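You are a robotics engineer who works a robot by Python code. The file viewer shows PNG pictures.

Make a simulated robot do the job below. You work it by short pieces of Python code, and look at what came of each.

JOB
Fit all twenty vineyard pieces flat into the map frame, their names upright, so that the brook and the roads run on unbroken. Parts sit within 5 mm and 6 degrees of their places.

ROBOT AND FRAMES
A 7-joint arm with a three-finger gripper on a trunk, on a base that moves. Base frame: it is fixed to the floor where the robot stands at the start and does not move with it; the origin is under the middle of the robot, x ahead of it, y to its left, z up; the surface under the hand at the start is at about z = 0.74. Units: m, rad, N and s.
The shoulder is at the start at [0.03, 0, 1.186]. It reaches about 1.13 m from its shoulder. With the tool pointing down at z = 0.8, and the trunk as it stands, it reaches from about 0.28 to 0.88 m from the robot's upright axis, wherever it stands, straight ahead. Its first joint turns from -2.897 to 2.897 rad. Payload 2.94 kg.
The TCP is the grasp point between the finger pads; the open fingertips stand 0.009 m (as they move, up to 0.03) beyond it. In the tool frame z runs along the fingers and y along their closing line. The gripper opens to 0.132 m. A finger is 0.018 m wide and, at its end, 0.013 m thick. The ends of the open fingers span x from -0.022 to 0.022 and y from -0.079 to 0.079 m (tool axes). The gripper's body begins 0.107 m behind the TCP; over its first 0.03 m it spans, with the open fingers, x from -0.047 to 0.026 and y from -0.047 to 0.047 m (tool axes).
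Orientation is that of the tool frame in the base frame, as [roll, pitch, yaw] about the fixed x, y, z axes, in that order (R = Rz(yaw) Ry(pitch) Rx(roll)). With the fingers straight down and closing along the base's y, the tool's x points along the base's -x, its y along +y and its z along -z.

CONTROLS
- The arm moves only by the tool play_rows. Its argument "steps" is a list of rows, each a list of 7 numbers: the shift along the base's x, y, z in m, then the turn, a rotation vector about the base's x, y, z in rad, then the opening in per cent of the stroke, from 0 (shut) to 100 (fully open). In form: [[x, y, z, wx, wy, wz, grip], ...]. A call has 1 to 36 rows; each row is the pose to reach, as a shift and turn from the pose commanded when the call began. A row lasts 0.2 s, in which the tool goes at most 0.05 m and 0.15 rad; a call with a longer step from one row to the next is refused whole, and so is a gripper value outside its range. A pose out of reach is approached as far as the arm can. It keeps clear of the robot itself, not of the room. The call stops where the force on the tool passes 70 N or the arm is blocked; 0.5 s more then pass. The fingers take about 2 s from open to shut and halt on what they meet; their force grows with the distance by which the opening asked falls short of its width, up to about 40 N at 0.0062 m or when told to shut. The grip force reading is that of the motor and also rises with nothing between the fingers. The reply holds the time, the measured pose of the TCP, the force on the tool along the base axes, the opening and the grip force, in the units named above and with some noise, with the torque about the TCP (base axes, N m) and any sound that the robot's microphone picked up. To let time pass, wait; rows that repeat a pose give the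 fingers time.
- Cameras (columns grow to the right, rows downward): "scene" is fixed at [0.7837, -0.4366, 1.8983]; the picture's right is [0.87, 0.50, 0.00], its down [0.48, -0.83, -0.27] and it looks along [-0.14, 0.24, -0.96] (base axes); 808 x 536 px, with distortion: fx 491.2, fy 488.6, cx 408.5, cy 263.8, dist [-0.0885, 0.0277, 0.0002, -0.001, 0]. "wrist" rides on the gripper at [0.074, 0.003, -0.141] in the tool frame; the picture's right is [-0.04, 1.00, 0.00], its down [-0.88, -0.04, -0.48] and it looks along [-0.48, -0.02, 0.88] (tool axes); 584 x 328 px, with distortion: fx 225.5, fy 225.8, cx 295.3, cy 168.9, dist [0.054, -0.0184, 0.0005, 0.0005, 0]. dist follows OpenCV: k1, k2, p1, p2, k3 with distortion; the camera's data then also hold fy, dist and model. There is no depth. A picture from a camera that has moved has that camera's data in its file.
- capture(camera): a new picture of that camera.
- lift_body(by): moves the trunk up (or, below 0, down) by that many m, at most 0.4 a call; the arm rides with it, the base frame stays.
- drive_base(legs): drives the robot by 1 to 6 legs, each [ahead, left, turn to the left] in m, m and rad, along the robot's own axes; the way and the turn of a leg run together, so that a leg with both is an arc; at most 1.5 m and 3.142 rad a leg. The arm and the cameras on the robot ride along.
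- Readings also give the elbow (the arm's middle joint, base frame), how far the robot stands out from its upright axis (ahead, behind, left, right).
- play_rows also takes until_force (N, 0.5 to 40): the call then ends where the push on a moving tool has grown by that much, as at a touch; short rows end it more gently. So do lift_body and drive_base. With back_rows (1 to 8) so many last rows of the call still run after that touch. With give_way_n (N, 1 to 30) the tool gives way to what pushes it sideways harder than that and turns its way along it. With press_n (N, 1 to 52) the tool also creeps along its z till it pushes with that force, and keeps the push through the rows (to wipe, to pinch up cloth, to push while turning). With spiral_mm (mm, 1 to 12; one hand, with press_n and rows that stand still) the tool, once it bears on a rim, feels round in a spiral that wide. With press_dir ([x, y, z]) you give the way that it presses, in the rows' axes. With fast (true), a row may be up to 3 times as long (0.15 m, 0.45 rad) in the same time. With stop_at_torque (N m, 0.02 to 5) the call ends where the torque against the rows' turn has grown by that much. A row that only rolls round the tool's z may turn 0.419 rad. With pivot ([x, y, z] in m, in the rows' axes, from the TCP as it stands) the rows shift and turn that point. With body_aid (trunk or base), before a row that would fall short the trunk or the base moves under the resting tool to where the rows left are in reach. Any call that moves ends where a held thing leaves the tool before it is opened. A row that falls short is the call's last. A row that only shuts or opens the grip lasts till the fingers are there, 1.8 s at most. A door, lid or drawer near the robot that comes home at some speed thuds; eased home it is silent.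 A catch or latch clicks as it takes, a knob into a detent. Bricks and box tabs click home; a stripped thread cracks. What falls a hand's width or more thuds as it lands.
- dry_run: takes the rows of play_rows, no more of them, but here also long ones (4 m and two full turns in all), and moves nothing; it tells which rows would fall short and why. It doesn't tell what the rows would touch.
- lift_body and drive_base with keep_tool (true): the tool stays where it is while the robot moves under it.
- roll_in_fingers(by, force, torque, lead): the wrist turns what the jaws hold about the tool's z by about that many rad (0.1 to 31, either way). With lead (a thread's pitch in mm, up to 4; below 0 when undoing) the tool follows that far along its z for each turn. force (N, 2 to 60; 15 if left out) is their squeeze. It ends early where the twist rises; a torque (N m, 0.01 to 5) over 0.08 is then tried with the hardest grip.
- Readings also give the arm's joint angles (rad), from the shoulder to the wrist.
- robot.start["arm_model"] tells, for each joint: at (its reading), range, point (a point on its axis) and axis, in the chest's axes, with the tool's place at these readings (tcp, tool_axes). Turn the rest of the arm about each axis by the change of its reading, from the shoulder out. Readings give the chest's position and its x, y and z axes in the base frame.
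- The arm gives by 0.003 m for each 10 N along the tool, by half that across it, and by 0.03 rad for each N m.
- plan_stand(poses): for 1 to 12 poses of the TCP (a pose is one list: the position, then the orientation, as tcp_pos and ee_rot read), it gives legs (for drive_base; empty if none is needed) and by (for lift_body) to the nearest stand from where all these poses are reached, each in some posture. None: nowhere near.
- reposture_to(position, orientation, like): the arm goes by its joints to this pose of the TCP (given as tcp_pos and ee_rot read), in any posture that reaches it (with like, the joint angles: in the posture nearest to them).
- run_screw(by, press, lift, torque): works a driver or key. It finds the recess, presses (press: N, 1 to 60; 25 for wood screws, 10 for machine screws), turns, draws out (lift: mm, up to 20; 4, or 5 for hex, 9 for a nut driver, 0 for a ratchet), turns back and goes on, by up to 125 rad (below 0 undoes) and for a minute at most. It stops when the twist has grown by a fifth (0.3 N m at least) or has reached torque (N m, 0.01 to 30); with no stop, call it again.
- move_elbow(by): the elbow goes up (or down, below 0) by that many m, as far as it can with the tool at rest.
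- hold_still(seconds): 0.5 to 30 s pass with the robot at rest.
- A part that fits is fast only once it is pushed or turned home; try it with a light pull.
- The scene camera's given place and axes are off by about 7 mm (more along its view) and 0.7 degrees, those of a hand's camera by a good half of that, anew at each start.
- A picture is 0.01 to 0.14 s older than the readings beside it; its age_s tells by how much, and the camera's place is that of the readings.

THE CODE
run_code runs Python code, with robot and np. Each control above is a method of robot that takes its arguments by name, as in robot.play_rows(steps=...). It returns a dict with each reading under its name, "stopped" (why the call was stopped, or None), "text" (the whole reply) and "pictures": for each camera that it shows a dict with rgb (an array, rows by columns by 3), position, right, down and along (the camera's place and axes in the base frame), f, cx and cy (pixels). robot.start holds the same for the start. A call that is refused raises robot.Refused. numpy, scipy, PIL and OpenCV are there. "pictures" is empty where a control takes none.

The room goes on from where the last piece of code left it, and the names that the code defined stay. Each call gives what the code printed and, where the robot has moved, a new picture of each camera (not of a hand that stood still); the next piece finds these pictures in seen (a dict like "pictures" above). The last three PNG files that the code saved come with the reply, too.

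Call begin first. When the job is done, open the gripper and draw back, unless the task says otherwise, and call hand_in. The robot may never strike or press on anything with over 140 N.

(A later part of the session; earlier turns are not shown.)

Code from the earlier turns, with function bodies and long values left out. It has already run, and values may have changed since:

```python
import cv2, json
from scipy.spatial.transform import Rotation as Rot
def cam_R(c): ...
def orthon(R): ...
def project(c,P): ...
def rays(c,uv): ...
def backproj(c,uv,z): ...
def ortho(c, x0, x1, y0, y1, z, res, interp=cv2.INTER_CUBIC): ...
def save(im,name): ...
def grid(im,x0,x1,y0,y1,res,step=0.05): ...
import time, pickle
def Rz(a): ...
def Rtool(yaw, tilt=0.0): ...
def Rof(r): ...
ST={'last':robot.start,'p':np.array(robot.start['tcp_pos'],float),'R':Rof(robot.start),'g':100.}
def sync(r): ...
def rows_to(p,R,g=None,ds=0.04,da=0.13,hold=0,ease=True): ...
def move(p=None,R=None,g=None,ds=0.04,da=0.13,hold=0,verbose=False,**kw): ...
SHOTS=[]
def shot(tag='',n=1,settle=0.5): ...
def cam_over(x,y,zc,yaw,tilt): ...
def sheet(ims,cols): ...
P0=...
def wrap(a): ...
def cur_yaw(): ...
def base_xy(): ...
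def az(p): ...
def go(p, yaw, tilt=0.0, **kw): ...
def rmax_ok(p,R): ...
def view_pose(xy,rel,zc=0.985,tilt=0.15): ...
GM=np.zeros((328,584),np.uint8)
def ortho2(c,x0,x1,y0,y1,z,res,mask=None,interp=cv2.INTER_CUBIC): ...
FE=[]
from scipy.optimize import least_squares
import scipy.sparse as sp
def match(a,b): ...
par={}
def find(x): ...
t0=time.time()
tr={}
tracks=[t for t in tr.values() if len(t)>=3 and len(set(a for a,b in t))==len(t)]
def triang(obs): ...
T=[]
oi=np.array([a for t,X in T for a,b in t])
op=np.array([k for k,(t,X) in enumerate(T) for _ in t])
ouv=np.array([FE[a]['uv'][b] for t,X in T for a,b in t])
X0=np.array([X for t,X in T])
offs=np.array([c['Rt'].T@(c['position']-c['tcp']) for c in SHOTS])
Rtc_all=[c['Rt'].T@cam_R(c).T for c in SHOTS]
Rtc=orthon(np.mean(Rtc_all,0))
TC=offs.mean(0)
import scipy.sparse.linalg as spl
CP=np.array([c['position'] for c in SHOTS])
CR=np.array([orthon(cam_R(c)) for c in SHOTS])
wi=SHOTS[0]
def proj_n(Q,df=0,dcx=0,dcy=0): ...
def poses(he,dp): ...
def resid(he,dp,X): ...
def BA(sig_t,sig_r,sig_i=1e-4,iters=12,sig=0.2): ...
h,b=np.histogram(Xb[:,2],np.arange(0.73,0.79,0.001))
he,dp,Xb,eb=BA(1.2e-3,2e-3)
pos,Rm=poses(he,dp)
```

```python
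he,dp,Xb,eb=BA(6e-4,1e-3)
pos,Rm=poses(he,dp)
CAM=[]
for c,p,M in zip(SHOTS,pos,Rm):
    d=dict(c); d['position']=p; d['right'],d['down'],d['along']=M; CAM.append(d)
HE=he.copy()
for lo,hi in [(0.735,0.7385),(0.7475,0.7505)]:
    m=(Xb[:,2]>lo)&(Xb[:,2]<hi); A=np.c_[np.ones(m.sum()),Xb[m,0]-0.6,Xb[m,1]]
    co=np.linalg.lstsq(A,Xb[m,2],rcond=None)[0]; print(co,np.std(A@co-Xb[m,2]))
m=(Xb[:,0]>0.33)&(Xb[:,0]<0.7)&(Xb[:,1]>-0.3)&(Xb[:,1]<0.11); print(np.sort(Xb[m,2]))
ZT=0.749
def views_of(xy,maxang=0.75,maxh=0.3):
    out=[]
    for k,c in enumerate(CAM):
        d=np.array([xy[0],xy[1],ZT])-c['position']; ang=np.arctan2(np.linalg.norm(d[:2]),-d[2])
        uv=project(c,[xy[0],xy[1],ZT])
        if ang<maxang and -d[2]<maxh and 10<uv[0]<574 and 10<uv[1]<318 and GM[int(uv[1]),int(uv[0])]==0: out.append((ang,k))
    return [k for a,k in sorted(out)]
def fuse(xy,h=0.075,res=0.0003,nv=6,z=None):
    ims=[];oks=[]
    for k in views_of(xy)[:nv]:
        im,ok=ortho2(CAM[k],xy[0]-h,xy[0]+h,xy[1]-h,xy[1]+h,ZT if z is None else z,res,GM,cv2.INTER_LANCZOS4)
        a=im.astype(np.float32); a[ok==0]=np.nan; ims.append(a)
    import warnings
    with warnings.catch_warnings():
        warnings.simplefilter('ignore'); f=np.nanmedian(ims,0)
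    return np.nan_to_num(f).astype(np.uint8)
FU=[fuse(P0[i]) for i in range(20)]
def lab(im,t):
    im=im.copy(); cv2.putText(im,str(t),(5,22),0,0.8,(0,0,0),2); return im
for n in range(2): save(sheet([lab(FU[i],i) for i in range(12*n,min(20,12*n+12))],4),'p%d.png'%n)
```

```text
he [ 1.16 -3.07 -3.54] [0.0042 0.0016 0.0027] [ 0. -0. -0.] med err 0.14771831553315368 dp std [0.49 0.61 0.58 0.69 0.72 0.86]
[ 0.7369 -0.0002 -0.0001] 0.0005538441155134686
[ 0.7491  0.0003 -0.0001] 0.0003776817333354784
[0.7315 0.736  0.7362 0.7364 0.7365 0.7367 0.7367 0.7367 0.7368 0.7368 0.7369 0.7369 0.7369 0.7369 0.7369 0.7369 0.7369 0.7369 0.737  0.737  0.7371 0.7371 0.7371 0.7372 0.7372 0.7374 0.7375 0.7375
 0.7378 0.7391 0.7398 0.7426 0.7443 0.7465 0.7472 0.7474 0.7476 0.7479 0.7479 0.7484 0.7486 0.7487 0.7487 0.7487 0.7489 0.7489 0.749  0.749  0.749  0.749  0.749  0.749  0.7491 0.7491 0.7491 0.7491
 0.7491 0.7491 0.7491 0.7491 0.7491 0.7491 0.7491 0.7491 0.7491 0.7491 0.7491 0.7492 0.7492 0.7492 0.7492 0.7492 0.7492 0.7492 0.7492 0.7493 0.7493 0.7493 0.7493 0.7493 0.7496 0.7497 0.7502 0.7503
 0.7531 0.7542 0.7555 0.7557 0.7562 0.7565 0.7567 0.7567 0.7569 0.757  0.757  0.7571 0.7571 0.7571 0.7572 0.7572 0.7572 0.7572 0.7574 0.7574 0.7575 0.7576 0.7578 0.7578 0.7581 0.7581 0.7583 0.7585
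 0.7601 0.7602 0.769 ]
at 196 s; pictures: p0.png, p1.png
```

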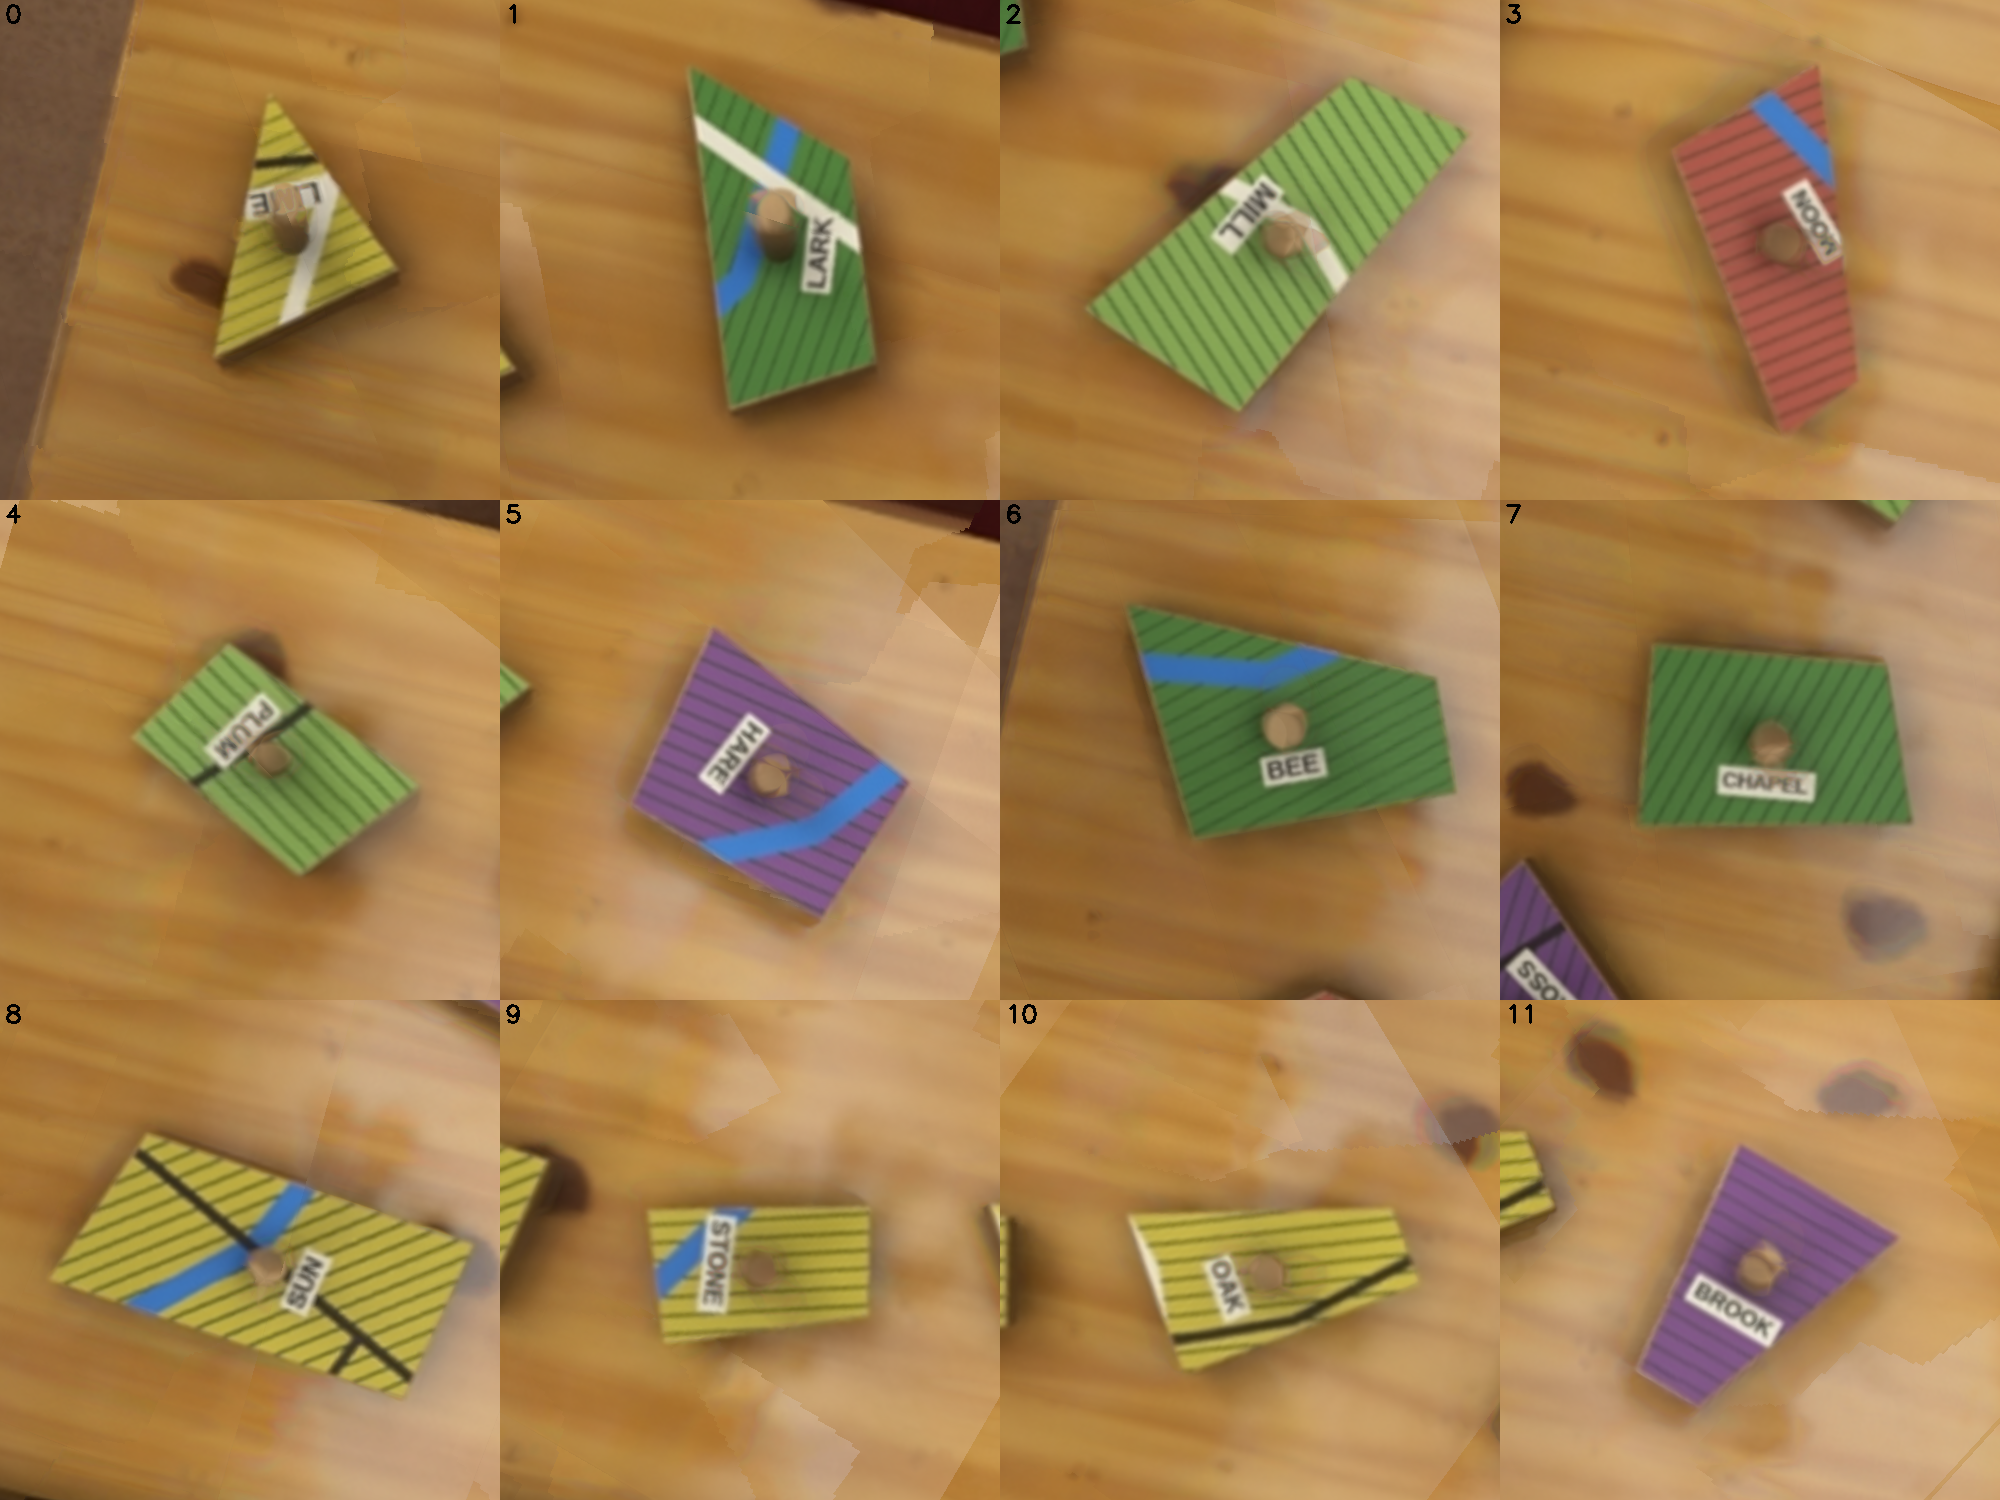

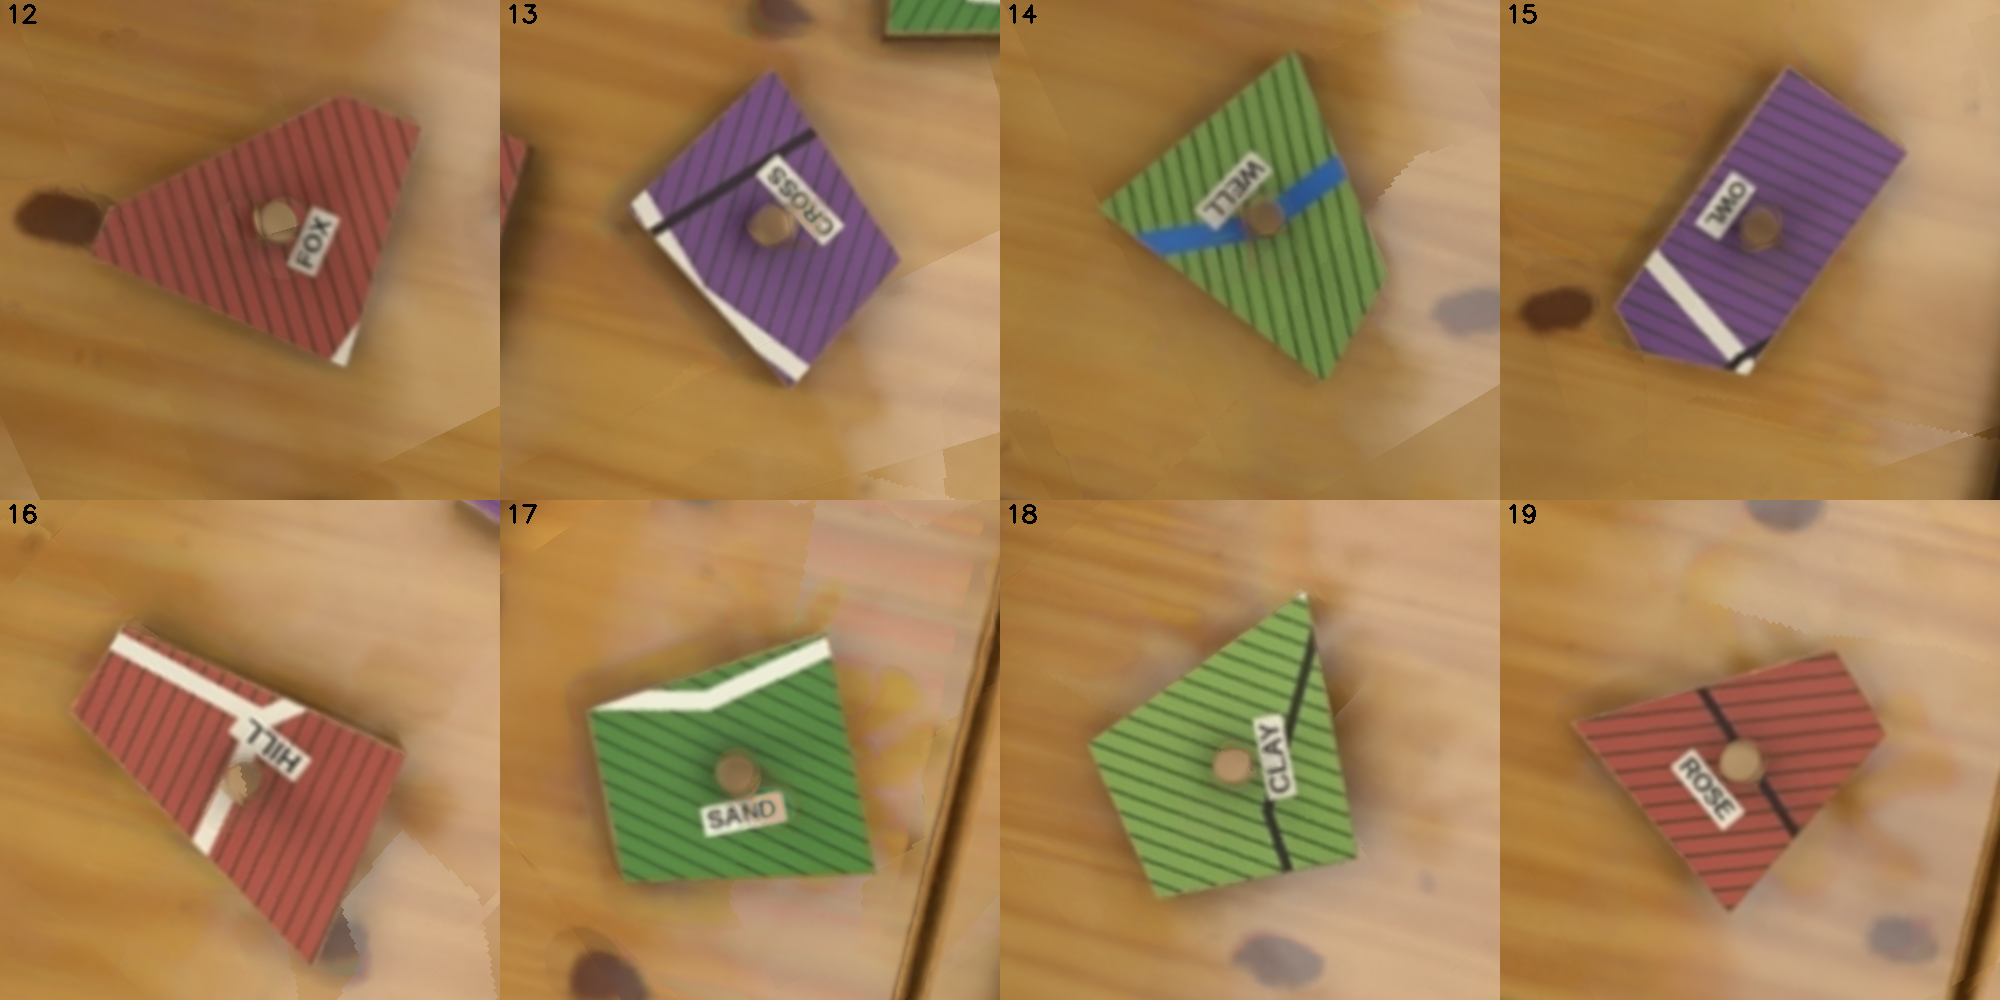

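```python
NAMES='LIME LARK MILL MOON PLUM HARE BEE CHAPEL SUN STONE OAK BROOK FOX CROSS WELL OWL HILL SAND CLAY ROSE'.split()
Vp=[[(270,93),(398,270),(215,358)],[(690,67),(848,158),(874,362),(731,407)],[(1352,77),(1467,132),(1239,411),(1087,309)],[(1817,66),(1858,381),(1783,434),(1673,151)],
[(229,642),(419,789),(301,876),(133,737)],[(714,627),(908,782),(821,916),(633,803)],[(1128,604),(1436,678),(1454,793),(1194,838)],[(1654,645),(1885,663),(1912,823),(1640,825)],
[(146,1133),(473,1243),(404,1398),(51,1278)],[(648,1210),(870,1206),(868,1315),(665,1343)],[(1128,1215),(1393,1209),(1419,1282),(1184,1372)],[(1740,1145),(1897,1238),(1698,1407),(1638,1370)],
[(341,94),(420,127),(345,367),(92,255),(110,210)],[(773,70),(900,260),(793,386),(630,205)],[(1296,49),(1386,276),(1325,381),(1099,208)],[(1788,68),(1906,152),(1748,376),(1643,352),(1616,309)],
[(128,622),(405,753),(312,965),(72,710)],[(825,633),(875,873),(624,882),(589,710)],[(1305,591),(1357,857),(1158,899),(1089,744)],[(1837,652),(1886,735),(1729,912),(1573,722)]]
Lp=[((322,192),(248,203)),((816,293),(822,215)),((1273,187),(1222,243)),((1830,258),(1793,188)),((272,705),(215,757)),((757,722),(710,785)),((1262,772),(1325,762)),((1718,780),(1815,787)),((316,1256),(293,1310)),((722,1215),(711,1310)),((1218,1258),(1238,1317)),((1692,1287),(1776,1336)),((302,272),(327,212)),((835,235),(766,163)),((1262,160),(1205,220)),((1743,180),(1708,232)),((302,770),(238,722)),((703,823),(786,806)),((1282,798),(1267,716)),((1682,758),(1733,822))]
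def t2w(i,pts):
    p=np.array(pts,float)%500; return np.c_[P0[i][0]+0.075-p[:,1]*0.0003,P0[i][1]+0.075-p[:,0]*0.0003]
def area(V): return 0.5*np.sum(V[:,0]*np.roll(V[:,1],-1)-V[:,1]*np.roll(V[:,0],-1))
def centroid(V):
    cr=V[:,0]*np.roll(V[:,1],-1)-V[:,1]*np.roll(V[:,0],-1); return ((V+np.roll(V,-1,0))*cr[:,None]).sum(0)/(3*cr.sum())
def ccw(V): return V if area(V)>0 else V[::-1]
POLY0=[ccw(t2w(i,Vp[i])) for i in range(20)]
LDIR=[np.arctan2(*(np.diff(t2w(i,Lp[i]),axis=0)[0][::-1])) for i in range(20)]
from scipy.ndimage import gaussian_filter1d, map_coordinates
def sample(c,P,mask=None):
    uv=project(c,P); sh=uv.shape[:-1]; u=uv.reshape(-1,sh[-1],2).astype(np.float32)
    if '_lin' not in c: c['_lin']=(c['rgb'].astype(np.float32)/255)
    v=cv2.remap(c['_lin'],u[...,0],u[...,1],cv2.INTER_CUBIC).reshape(sh+(3,))
    H,W=c['rgb'].shape[:2]
    ok=(uv[...,0]>2)&(uv[...,0]<W-3)&(uv[...,1]>2)&(uv[...,1]<H-3)
    if mask is not None: ok&=mask[np.clip(uv[...,1].round().astype(int),0,H-1),np.clip(uv[...,0].round().astype(int),0,W-1)]==0
    return v,ok
def edge_meas(c,a,b,z,mask,rng=0.002,seg=0.008,margin=0.003):
    L=np.linalg.norm(b-a); t=(b-a)/L; n=np.array([t[1],-t[0]])
    ns=max(1,int(round((L-2*margin)/seg))); out=[]
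    d=np.arange(-rng-0.0012,rng+0.00121,0.0001)
    for k in range(ns):
        s=margin+(L-2*margin)*(k+np.linspace(0,1,16))/ns
        P=a+s[:,None,None]*t+d[None,:,None]*n
        v,ok=sample(c,np.concatenate([P,np.full(P.shape[:2]+(1,),z)],-1),mask)
        if not ok.all(): continue
        pr=v.mean(0); g=gaussian_filter1d(pr,3,axis=0,order=1,mode='nearest')
        gy=g@np.array([.3,.59,.11]); gc=g-gy[:,None]
        m=0.5*gy**2+(gc**2).sum(1)
        j=12+np.argmax(m[12:-12])
        if j in (12,len(d)-13): continue
        w=np.maximum(m[j-10:j+11]-0.5*m[j],0)
        out.append((s.mean(),(w*d[j-10:j+11]).sum()/w.sum(),np.sqrt(m[j])*10))
    return out,t,n,L
def isect(l1,l2):
    return np.linalg.solve(np.array([l1[0],l2[0]]),np.array([l1[1],l2[1]]))
def fit_poly(V,cams,z,mask,sign=1,verbose=False,**kw):
    lines=[];info=[]
    for k in range(len(V)):
        a,b=V[k],V[(k+1)%len(V)]; rows=[]
        for c in cams:
            o,t,n,L=edge_meas(c,a,b,z,mask,**kw)
            side=sign*np.dot(c['position'][:2]-a,n)/(c['position'][2]-z)  # >0: the wall is seen
            w=(1.0 if side<0.0 else 0.15)*(0.23/np.linalg.norm(c['position']-np.r_[(a+b)/2,z]))**2
            rows+=[(s-L/2,d,w*min(q,0.15)/0.15,side) for s,d,q in o]
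        r=np.array(rows); A=np.c_[np.ones(len(r)),r[:,0]]; w=r[:,2].copy()
        for it in range(6):
            co=np.linalg.solve((A*w[:,None]).T@A+np.diag([1e-9,1e-5]),(A*w[:,None]).T@r[:,1]); e=r[:,1]-A@co; w=r[:,2]/(1+(e/0.0003)**2)
        n2=n-co[1]*t; n2/=np.linalg.norm(n2); lines.append((n2,n2@((a+b)/2+co[0]*n)))
        h=r[:,3]<0
        info.append('%.2f(%d:%.2f|%d:%.2f)'%(co[0]*1000,h.sum(),np.std(e[h])*1000 if h.any() else 0,(~h).sum(),np.median(e[~h])*1000 if (~h).any() else 0))
    if verbose: print(' '.join(info))
    return np.array([isect(lines[k-1],lines[k]) for k in range(len(V))])
POLY=[]
for i in range(20):
    cams=[CAM[k] for k in views_of(P0[i])[:9]]
    V=fit_poly(POLY0[i],cams,ZT,GM); print(i,NAMES[i],end=' '); V=fit_poly(V,cams,ZT,GM,verbose=True,rng=0.0015); POLY.append(V)
print(sum(area(V) for V in POLY))
ZF=0.7572
ims=[]
for k,c in enumerate(CAM):
    im,ok=ortho2(c,0.30,0.72,-0.35,0.17,ZF,0.0004,GM)
    X,Y=np.meshgrid(0.72-0.0004*np.arange(im.shape[0]),0.17-0.0004*np.arange(im.shape[1]),indexing='ij')
    ok[np.sqrt((X-c['position'][0])**2+(Y-c['position'][1])**2+(ZF-c['position'][2])**2)>0.41]=0
    if (ok>0).mean()>0.1:
        a=im.astype(np.float32);a[ok==0]=np.nan;ims.append(a)
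FRIM=np.nan_to_num(np.nanmedian(ims,0)).astype(np.uint8); del ims
save(FRIM,'f.png')
```

```text
0 LIME -0.00(0:0.00|28:-0.01) -0.00(12:0.11|5:0.12) 0.00(35:0.21|0:0.00)
1 LARK 0.00(0:0.00|20:0.01) -0.01(17:0.13|3:0.09) 0.01(16:0.08|0:0.00) -0.01(41:0.22|0:0.00)
2 MILL 0.00(36:0.17|18:0.30) 0.00(52:0.17|49:0.43) 0.00(27:0.10|0:0.00) 0.00(88:0.16|25:0.13)
3 MOON 0.00(53:0.23|44:0.77) -0.01(21:0.30|6:0.90) 0.01(60:0.40|29:0.77) -0.01(36:0.28|12:0.77)
4 PLUM -0.00(15:0.27|24:0.07) 0.07(15:0.15|20:0.33) 0.02(46:0.35|8:0.29) -0.00(20:0.17|4:0.54)
5 HARE 0.01(16:0.20|49:0.25) 0.00(35:0.15|3:0.86) 0.00(60:0.15|0:0.00) 0.00(42:0.19|21:-0.16)
6 BEE 0.00(54:0.14|20:0.85) 0.00(20:0.22|8:0.64) -0.00(56:0.15|33:0.60) -0.01(48:0.24|8:0.34)
7 CHAPEL 0.00(58:0.15|20:0.52) 0.02(32:0.19|10:0.31) 0.00(29:0.10|40:0.64) -0.01(33:0.21|10:0.21)
8 SUN 0.00(92:0.14|0:0.00) 0.00(36:0.27|12:0.32) -0.00(60:0.15|41:0.31) 0.00(37:0.20|12:0.18)
9 STONE -0.04(45:0.57|12:0.39) 0.00(18:0.13|9:0.27) 0.02(47:0.27|14:0.20) 0.01(22:0.20|11:0.26)
10 OAK 0.22(37:0.46|20:0.29) 0.01(9:0.33|4:0.27) 0.01(53:0.35|18:0.36) -0.00(36:0.23|18:0.13)
11 BROOK 0.00(6:0.27|8:0.89) 0.00(45:0.39|17:-0.19) 0.00(42:0.17|0:0.00) 0.00(18:0.12|45:-0.18)
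12 FOX 0.01(6:0.17|1:-1.39) -0.02(68:0.23|20:0.75) 0.00(45:0.38|22:0.60) -0.00(9:0.08|6:0.50) 0.01(51:0.19|18:0.86)
13 CROSS 0.02(27:0.34|33:0.11) 0.01(31:0.13|6:0.58) -0.00(49:0.09|16:0.87) 0.00(42:0.12|21:0.16)
14 WELL -0.00(46:0.21|10:0.17) 0.00(16:0.09|4:0.39) 0.02(29:0.42|13:0.52) 0.00(45:0.11|9:0.46)
15 OWL -0.02(5:0.11|2:0.28) -0.07(21:0.18|3:-0.07) -0.00(70:0.20|0:0.00) -0.00(20:0.11|9:0.62) 0.03(30:0.25|37:-0.39)
16 HILL 0.00(94:0.31|0:0.00) -0.00(37:0.34|25:0.57) -0.01(51:0.32|40:0.79) 0.02(21:0.38|3:0.07)
17 SAND 0.01(18:0.15|18:0.53) 0.00(53:0.13|3:0.90) -0.01(48:0.14|0:0.00) -0.25(28:0.63|14:0.03)
18 CLAY -0.00(20:0.10|0:0.00) -0.01(21:0.14|0:0.00) 0.01(27:0.11|12:0.38) 0.00(34:0.13|9:0.37)
19 ROSE -0.01(24:0.34|8:0.50) -0.00(32:0.19|0:0.00) -0.00(12:0.12|0:0.00) 0.02(25:0.39|9:1.06)
0.07667024002326335
code12:75: RuntimeWarning: All-NaN slice encountered
  FRIM=np.nan_to_num(np.nanmedian(ims,0)).astype(np.uint8); del ims
at 196 s; pictures: f.png
```

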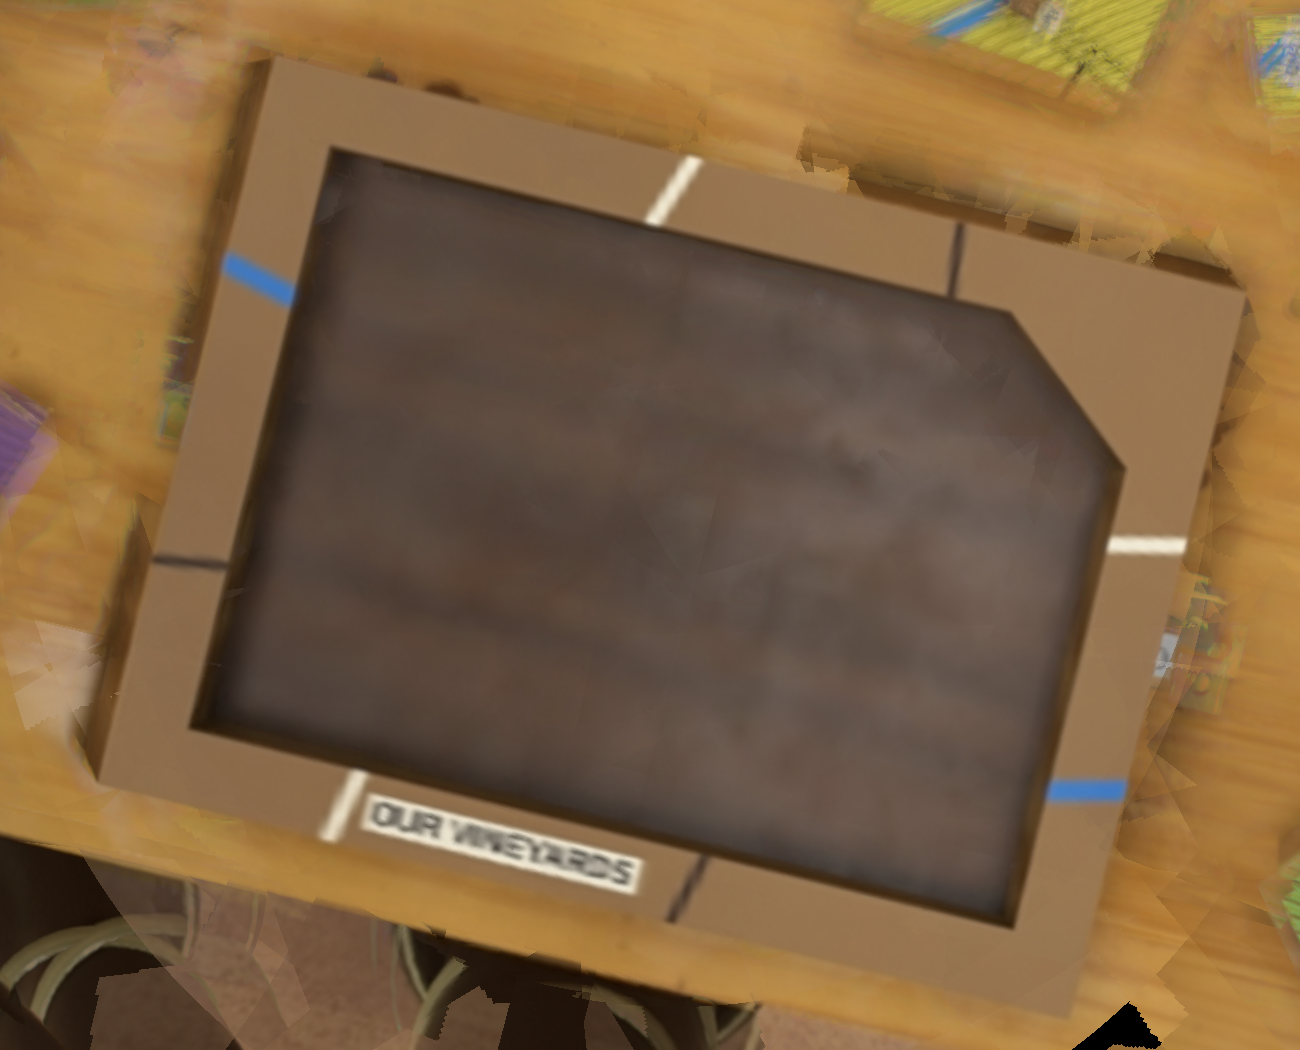

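```python
fp=np.array([(330,146),(1010,311),(1126,467),(1014,929),(189,728)],float)
FR0=ccw(np.c_[0.72-fp[:,1]*0.0004,0.17-fp[:,0]*0.0004])
fcams=[c for c in CAM[:11]]
FR=fit_poly(FR0,fcams,ZF,GM,sign=-1,verbose=True); FR=fit_poly(FR,fcams,ZF,GM,sign=-1,verbose=True,rng=0.0015)
print(FR,area(FR)); e=np.roll(FR,-1,0)-FR; print(np.linalg.norm(e,axis=1),np.degrees(np.arctan2(e[:,1],e[:,0])))
def R2(a): return np.array([[np.cos(a),-np.sin(a)],[np.sin(a),np.cos(a)]])
# map coordinates: u along the title, v up; origin at the lower left inner corner
k0=np.argmin(np.linalg.norm(FR-[0.429,0.094],axis=1)); 
angs=np.arctan2(e[:,1],e[:,0]); Ls=np.linalg.norm(e,axis=1)
aa=[(a-np.radians(-103.7)+np.pi/4)%(np.pi/2)-np.pi/4 for a in angs]; ok=np.abs(aa)<0.05
FA=np.radians(-103.7)+np.average(np.array(aa)[ok],weights=Ls[ok]**2); FO=FR[k0].copy()
def w2m(P): return (np.array(P)-FO)@R2(FA)
def m2w(P): return np.array(P)@R2(FA).T+FO
print(np.degrees(FA),w2m(FR)*1000)
CEN=[centroid(V) for V in POLY]
LOC=[(POLY[i]-CEN[i])@R2(LDIR[i]) for i in range(20)]
for i in range(20):
    e=np.roll(LOC[i],-1,0)-LOC[i]
    print(i,NAMES[i],' '.join('%.1f@%.0f'%(np.linalg.norm(d)*1000,np.degrees(np.arctan2(d[1],d[0]))) for d in e))
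def piece_tex(i,Pl,ang=None):
    Pw=Pl@R2(LDIR[i] if ang is None else ang).T+CEN[i]
    r=(P0[i][0]+0.075-Pw[...,0])/0.0003; c=(P0[i][1]+0.075-Pw[...,1])/0.0003
    return cv2.remap(FU[i],c.astype(np.float32),r.astype(np.float32),cv2.INTER_LINEAR)
def inside(V,P):
    m=np.ones(P.shape[:-1],bool)
    for a,b in zip(V,np.roll(V,-1,0)): m&=((b[0]-a[0])*(P[...,1]-a[1])-(b[1]-a[1])*(P[...,0]-a[0]))>=0
    return m
tiles=[]
g=np.arange(-0.075,0.075,0.0004); Pl=np.stack(np.meshgrid(g,-g),-1)
for i in range(20):
    im=piece_tex(i,Pl); im[~inside(LOC[i],Pl)]=200; tiles.append(lab(im,i))
save(sheet(tiles,5),'p.png')
```

```text
0.30(0:0.00|275:0.00) -0.12(0:0.00|164:0.00) -0.34(0:0.00|51:-0.02) -0.10(0:0.00|299:0.01) 0.14(0:0.00|183:0.02)
-0.00(0:0.00|277:0.01) -0.00(0:0.00|163:0.01) 0.00(0:0.00|51:-0.01) -0.00(0:0.00|299:0.00) -0.00(0:0.00|183:0.02)
[[ 0.4286  0.0948]
 [ 0.3482 -0.2352]
 [ 0.5324 -0.2803]
 [ 0.5952 -0.2341]
 [ 0.6617  0.0379]] 0.07999151596695221
[0.3397 0.1897 0.078  0.2799 0.2399] [-103.7038  -13.7595   36.3608   76.2685  166.265 ]
-103.7245768103205 [[  0.       0.    ]
 [339.7017   0.1231]
 [339.8172 189.8486]
 [279.9917 239.8965]
 [  0.0435 239.9303]]
0 LIME 61.3@-163 65.9@-63 81.5@70
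1 LARK 46.1@-68 62.2@12 55.4@64 104.5@-169
2 MILL 55.8@99 108.8@-177 39.7@-73 106.1@-6
3 MOON 92.0@173 28.1@-80 95.3@-21 50.6@93
4 PLUM 65.0@98 44.9@174 71.9@-79 40.3@2
5 HARE 66.5@96 48.8@-176 74.8@-92 58.4@12
6 BEE 80.0@1 34.8@91 95.9@158 73.4@-83
7 CHAPEL 82.1@5 47.8@103 70.4@179 54.3@-91
8 SUN 112.1@94 50.7@178 103.5@-86 52.6@-11
9 STONE 61.8@103 32.9@-174 66.6@-83 39.4@13
10 OAK 76.1@92 23.8@-177 79.2@-108 50.9@1
11 BROOK 21.3@-2 78.9@70 55.3@180 74.2@-84
12 FOX 14.6@-179 84.1@-91 75.4@5 25.5@90 78.8@139
13 CROSS 73.4@178 50.9@-84 69.2@-10 60.5@90
14 WELL 85.7@96 36.8@-167 73.5@-114 75.7@-7
15 OWL 16.3@66 31.5@112 82.1@178 43.8@-92 88.9@-2
16 HILL 105.0@170 69.7@-77 93.2@12 30.0@97
17 SAND 53.0@-90 75.3@-10 71.8@90 74.8@-176
18 CLAY 50.8@-166 61.2@-89 81.8@1 80.1@115
19 ROSE 73.8@1 71.8@100 29.5@173 81.5@-113
at 196 s; pictures: p.png
```

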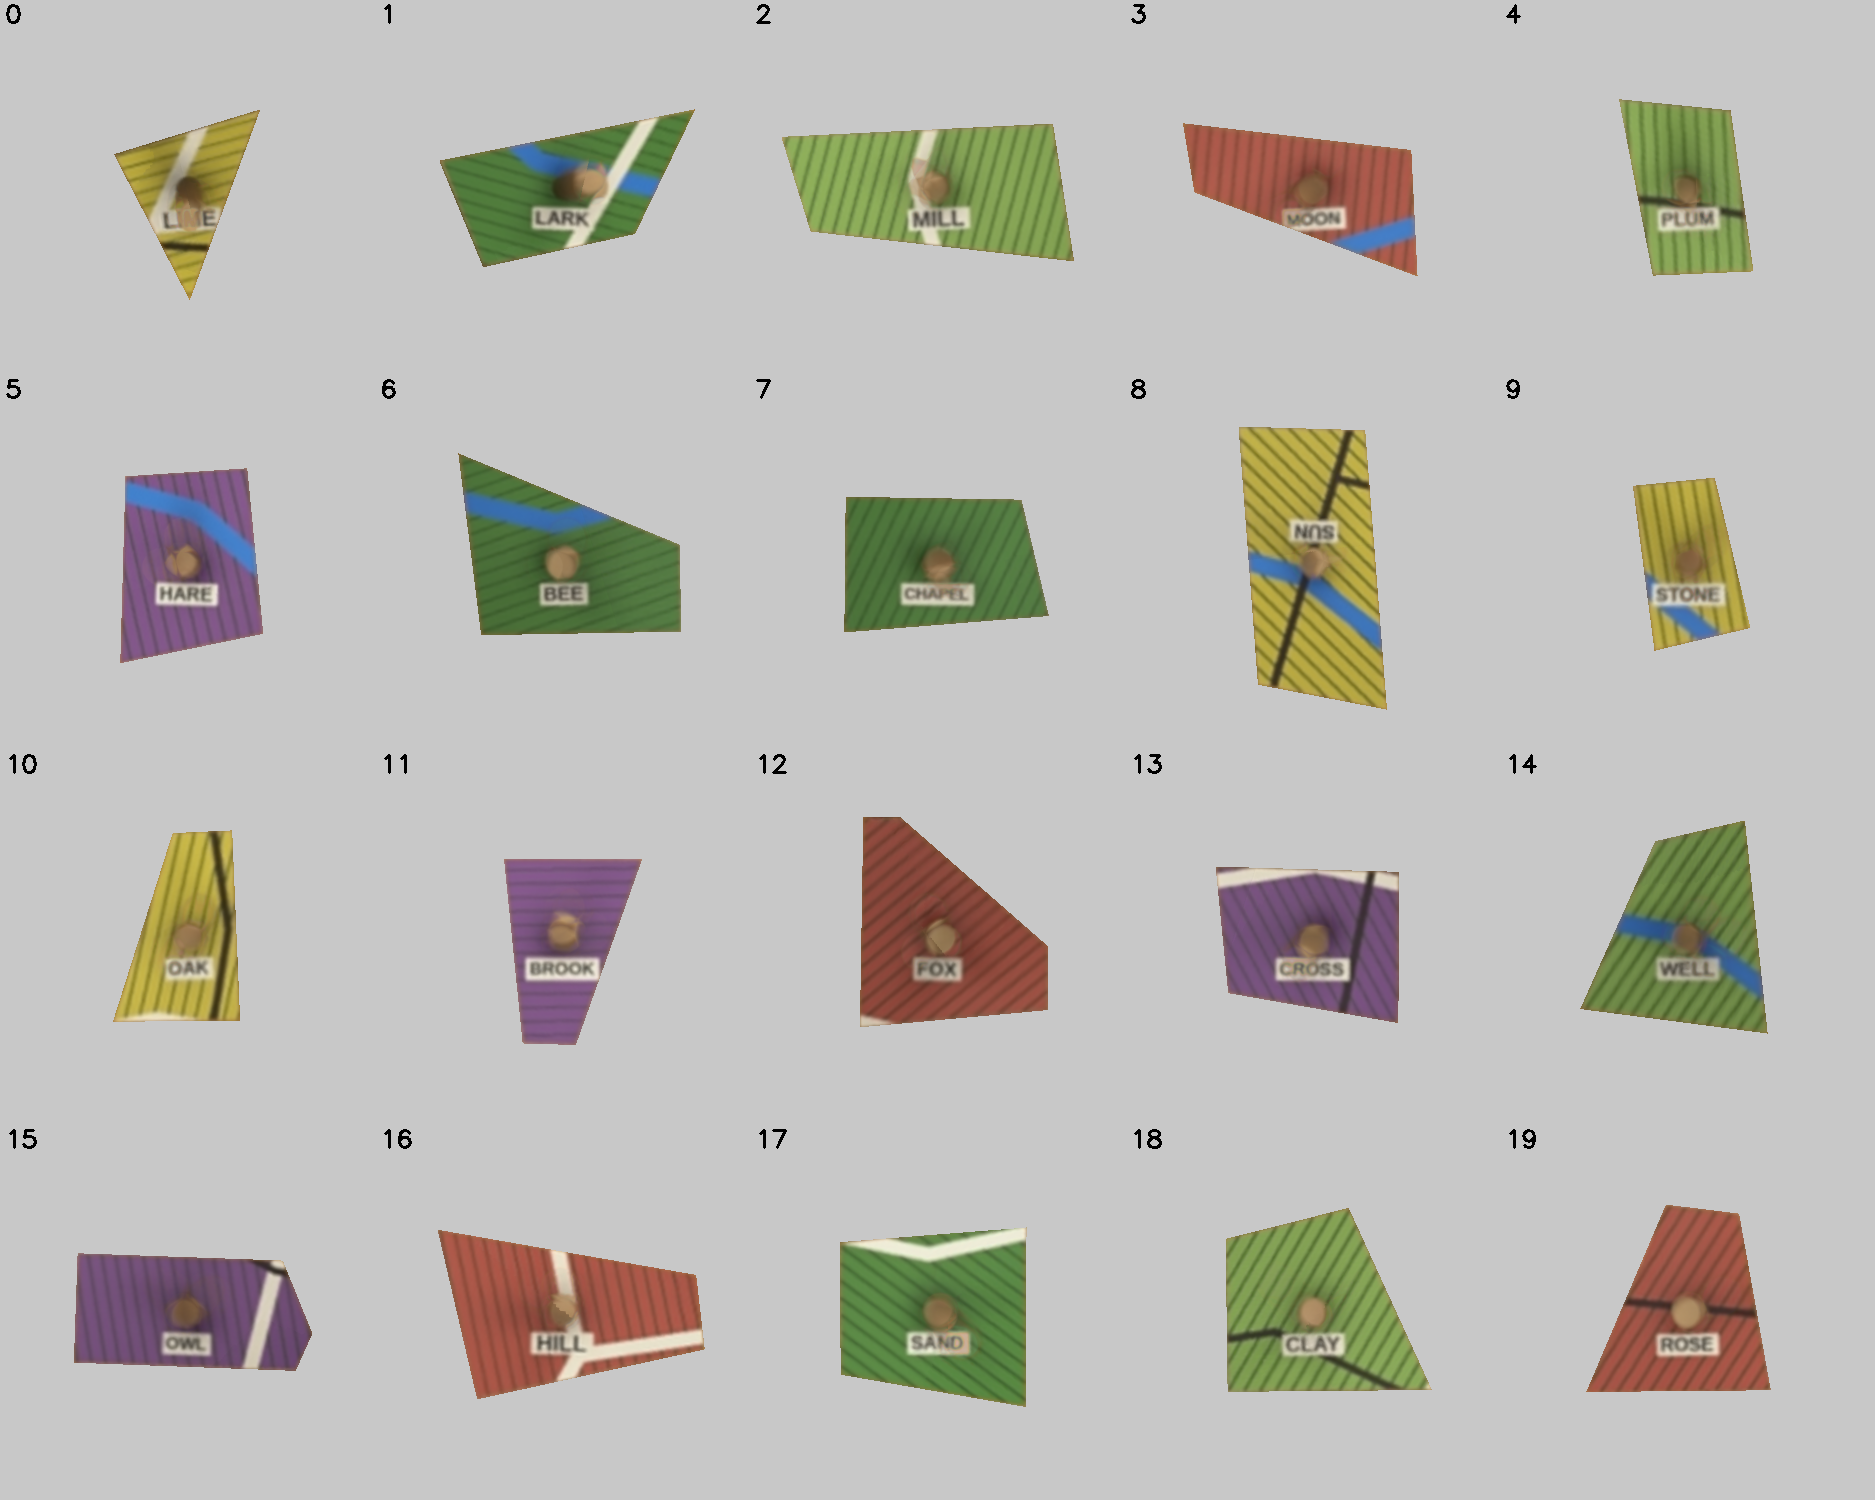

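```python
LDIR[8]=wrap(LDIR[8]+np.pi)
FRM=np.array([(0,0),(0.3398,0),(0.3398,0.1899),(0.2799,0.2399),(0,0.2399)])
anch={'OWL':((-1,-1),(0,0)),'CLAY':((-1,-1),(0,45)),'HARE':((-1,-1),(0,108)),'CHAPEL':((-1,1),(0,240)),'MILL':((-1,1),(72,240)),'BROOK':((-1,1),(182,240)),'OAK':((-1,1),(239,240)),'FOX':((-1,1),(264,240)),'SAND':((1,1),(340,163)),'MOON':((1,1),(340,89)),'BEE':((1,-1),(340,0)),'SUN':((-1,-1),(207,0)),'PLUM':((-1,-1),(165,0)),'ROSE':((-1,-1),(90,0)),'LIME':((0,-1),(98,17)),'LARK':((-1,1),(51,119)),'WELL':((-1,-1),(122,76)),'STONE':((-1,-1),(59,121)),'HILL':((-1,-1),(99,130)),'CROSS':((-1,1),(191,164))}
ID={n:i for i,n in enumerate(NAMES)}
LOC=[(POLY[i]-CEN[i])@R2(LDIR[i]) for i in range(20)]
G=np.zeros((20,3))
for n,(d,p) in anch.items():
    i=ID[n]; G[i,:2]=np.array(p)/1000-LOC[i][np.argmax(LOC[i]@np.array(d))]
def placed(i,g): return LOC[i]@R2(g[2]).T+g[:2]
def edges(V): return list(zip(V,np.roll(V,-1,0)))
def adjacency(G,dmax=0.008,amax=0.2,omin=0.012):
    Ps=[placed(i,G[i]) for i in range(20)]+[FRM[::-1]]; adj=[]
    for i in range(21):
        for j in range(i+1,21):
            for a,(p,q) in enumerate(edges(Ps[i])):
                L=np.linalg.norm(q-p);t=(q-p)/L;n=np.array([t[1],-t[0]])
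                for b,(r,s) in enumerate(edges(Ps[j])):
                    t2=(s-r)/np.linalg.norm(s-r)
                    if t@t2>-np.cos(amax): continue
                    lo=max(0,(s-p)@t);hi=min(L,(r-p)@t)
                    if hi-lo<omin: continue
                    m=p+t*(lo+hi)/2
                    if abs((m-r)@np.array([t2[1],-t2[0]]))<dmax: adj.append((i,a,j,b,lo/L,hi/L))
    return adj
def gaps(G,adj):
    Ps=[placed(i,G[i]) for i in range(20)]+[FRM[::-1]]; out=[]
    for i,a,j,b,lo,hi in adj:
        p,q=Ps[i][a],Ps[i][(a+1)%len(Ps[i])]; r,s=Ps[j][b],Ps[j][(b+1)%len(Ps[j])]; t2=(s-r)/np.linalg.norm(s-r); n=np.array([t2[1],-t2[0]])
        out.append([(p+(q-p)*f-r)@n for f in (lo,hi)])
    return np.array(out)
def solve_layout(G,adj,same=False):
    isf=np.array([a[2]==20 for a in adj])
    def f(x): return ((gaps(x[:60].reshape(20,3),adj)-np.where(isf,x[61 if not same else 60],x[60])[:,None])*1000).ravel()
    s=least_squares(f,np.r_[G.ravel(),0.001,0.001]); return s.x[:60].reshape(20,3),s.x[60:],s.fun
for it in range(3):
    adj=adjacency(G,*([0.008,0.2,0.012] if it==0 else [0.004,0.08,0.005])); G,gp,rs=solve_layout(G,adj); print(len(adj),gp*1000,rs.std(),np.abs(rs).max())
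G,gp,rs=solve_layout(G,adj,True); print(gp*1000,rs.std(),np.abs(rs).max())
print(np.c_[np.arange(20),G[:,:2]*1000,np.degrees(G[:,2])])
def render_map(G,res=0.0003):
    us=np.arange(-0.035,0.375,res); vs=np.arange(0.275,-0.035,-res); P=np.stack(np.meshgrid(us,vs),-1); W=m2w(P)
    im=cv2.remap(FRIM,((0.17-W[...,1])/0.0004).astype(np.float32),((0.72-W[...,0])/0.0004).astype(np.float32),cv2.INTER_LINEAR)
    for i in range(20):
        Pl=(P-G[i,:2])@R2(G[i,2]); m=inside(LOC[i],Pl); im[m]=piece_tex(i,Pl)[m]
    return im
save(render_map(G),'m.png')
```

```text
59 [1.4086 0.3567] 0.1823851917583492 0.678687401125427
62 [1.381  0.4096] 0.18642725141146715 0.6746725594198781
62 [1.3814 0.4091] 0.18645091135489505 0.6746876673179633
[   1.0352 7297.8533] 0.19660728048614667 0.7733229173404058
[[  0.      98.84    61.6073  -3.2882]
 [  1.     100.8513 110.1914   1.7073]
 [  2.     133.8367 215.4698  -2.8364]
 [  3.     298.6853  74.7753  -2.8765]
 [  4.     180.9166  35.2886  -1.7408]
 [  5.      27.1261 149.63     1.834 ]
 [  6.     292.0925  29.4845  -1.1127]
 [  7.      38.298  213.0356   1.003 ]
 [  8.     226.4302  54.542    1.6791]
 [  9.      72.7601 157.5599   0.0804]
 [ 10.     243.443  196.8431  -2.3376]
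 [ 11.     205.6898 207.1929  -0.1396]
 [ 12.     294.7762 191.0449   0.7903]
 [ 13.     228.9    135.5992   0.4518]
 [ 14.     167.2242 104.941   -0.0307]
 [ 15.      46.0606  22.6083   1.9807]
 [ 16.     133.055  166.786    0.6479]
 [ 17.     303.3695 126.4557   0.6008]
 [ 18.      35.4577  77.2984  -0.6414]
 [ 19.     132.1368  32.1986  -0.7501]]
at 196 s; pictures: m.png
```

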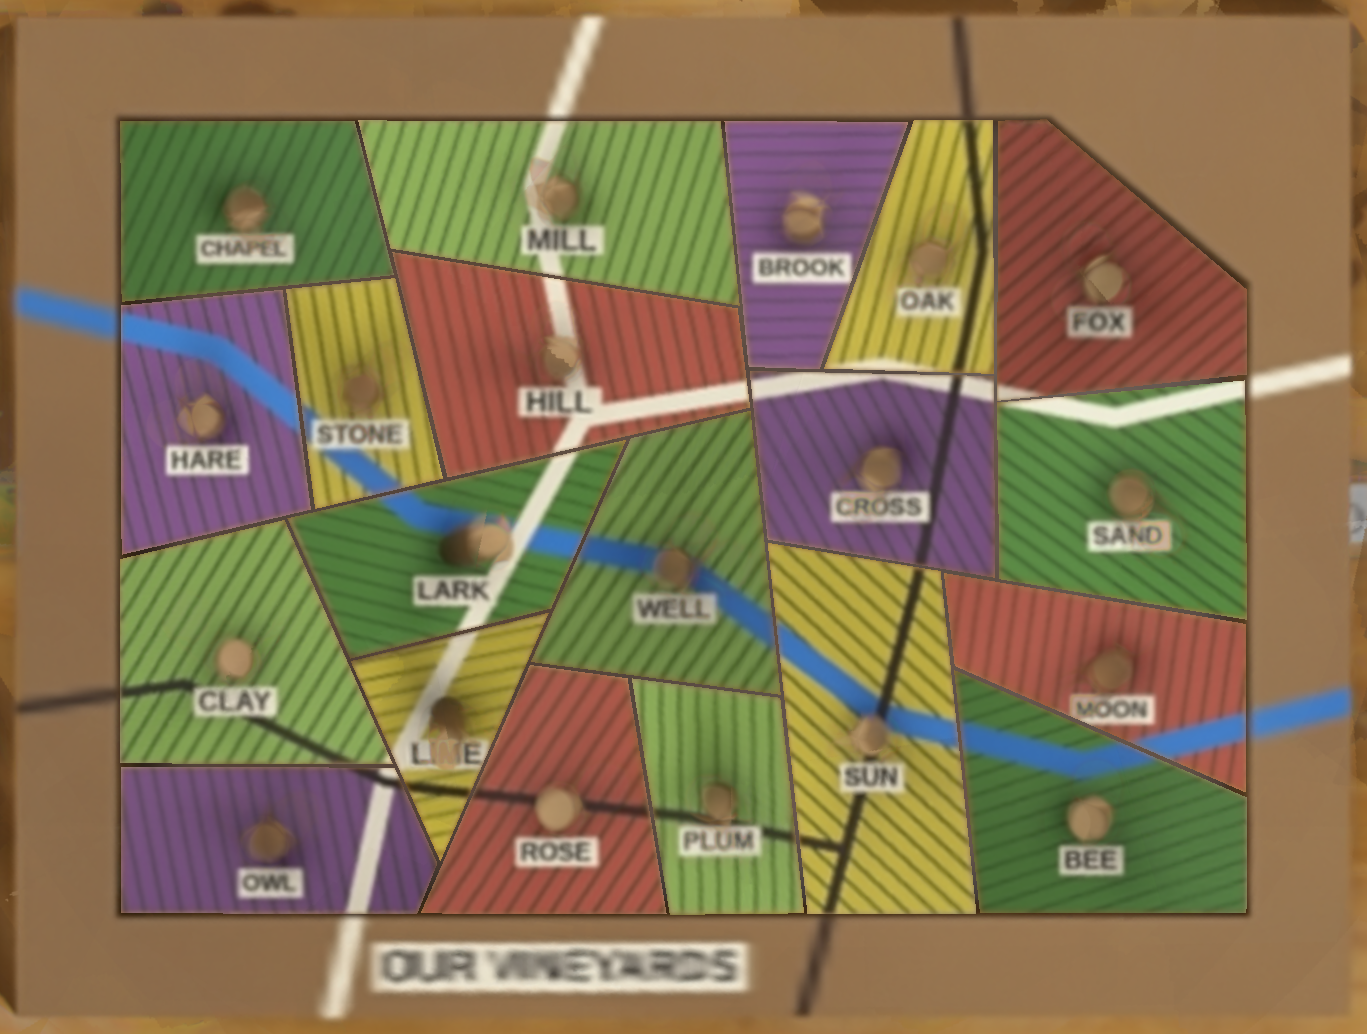

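```python
tiles=[]
for i in (7,17,12):
    vs=views_of(P0[i],maxang=1.0)
    for k in [vs[0],vs[len(vs)//2],vs[-2],vs[-1]]:
        c=CAM[k]; uv=project(c,np.r_[CEN[i],ZT+0.01]); u0,v0=int(uv[0])-25,int(uv[1])-25
        M=np.array([[8,0,-8*u0],[0,8,-8*v0]],float); im=cv2.warpAffine(c['rgb'],M,(400,400),flags=cv2.INTER_CUBIC)
        a=np.linspace(0,2*np.pi,24)
        for z,col in ((ZT,(0,255,255)),(ZT+0.02,(255,255,0)),(ZT+0.025,(255,0,255))):
            q=(project(c,np.c_[CEN[i][0]+0.006*np.cos(a),CEN[i][1]+0.006*np.sin(a),np.full(24,z)])-[u0,v0])*8
            for p in q: cv2.circle(im,tuple(int(round(x)) for x in p),1,col,-1)
        tiles.append(im)
save(sheet(tiles,4),'k.png')
ctr=m2w([0.17,0.12])
go([ctr[0],ctr[1],0.86],-0.24)
ims=[]
for g in (22,9,0):
    r=move(g=g,hold=2); c=shot('grip'); print(g,r['gripper_width'],r['gripper_force'],ST['last']['gripper_width']); ims.append(cv2.resize(c['rgb'],None,fx=1.5,fy=1.5))
save(sheet(ims,2),'g.png')
```

```text
22 0.0289 0.1 0.0289
9 0.0115 0.0 0.0115
0 0.0 33.1 0.0
at 206 s; pictures: scene, wrist, k.png, g.png
```

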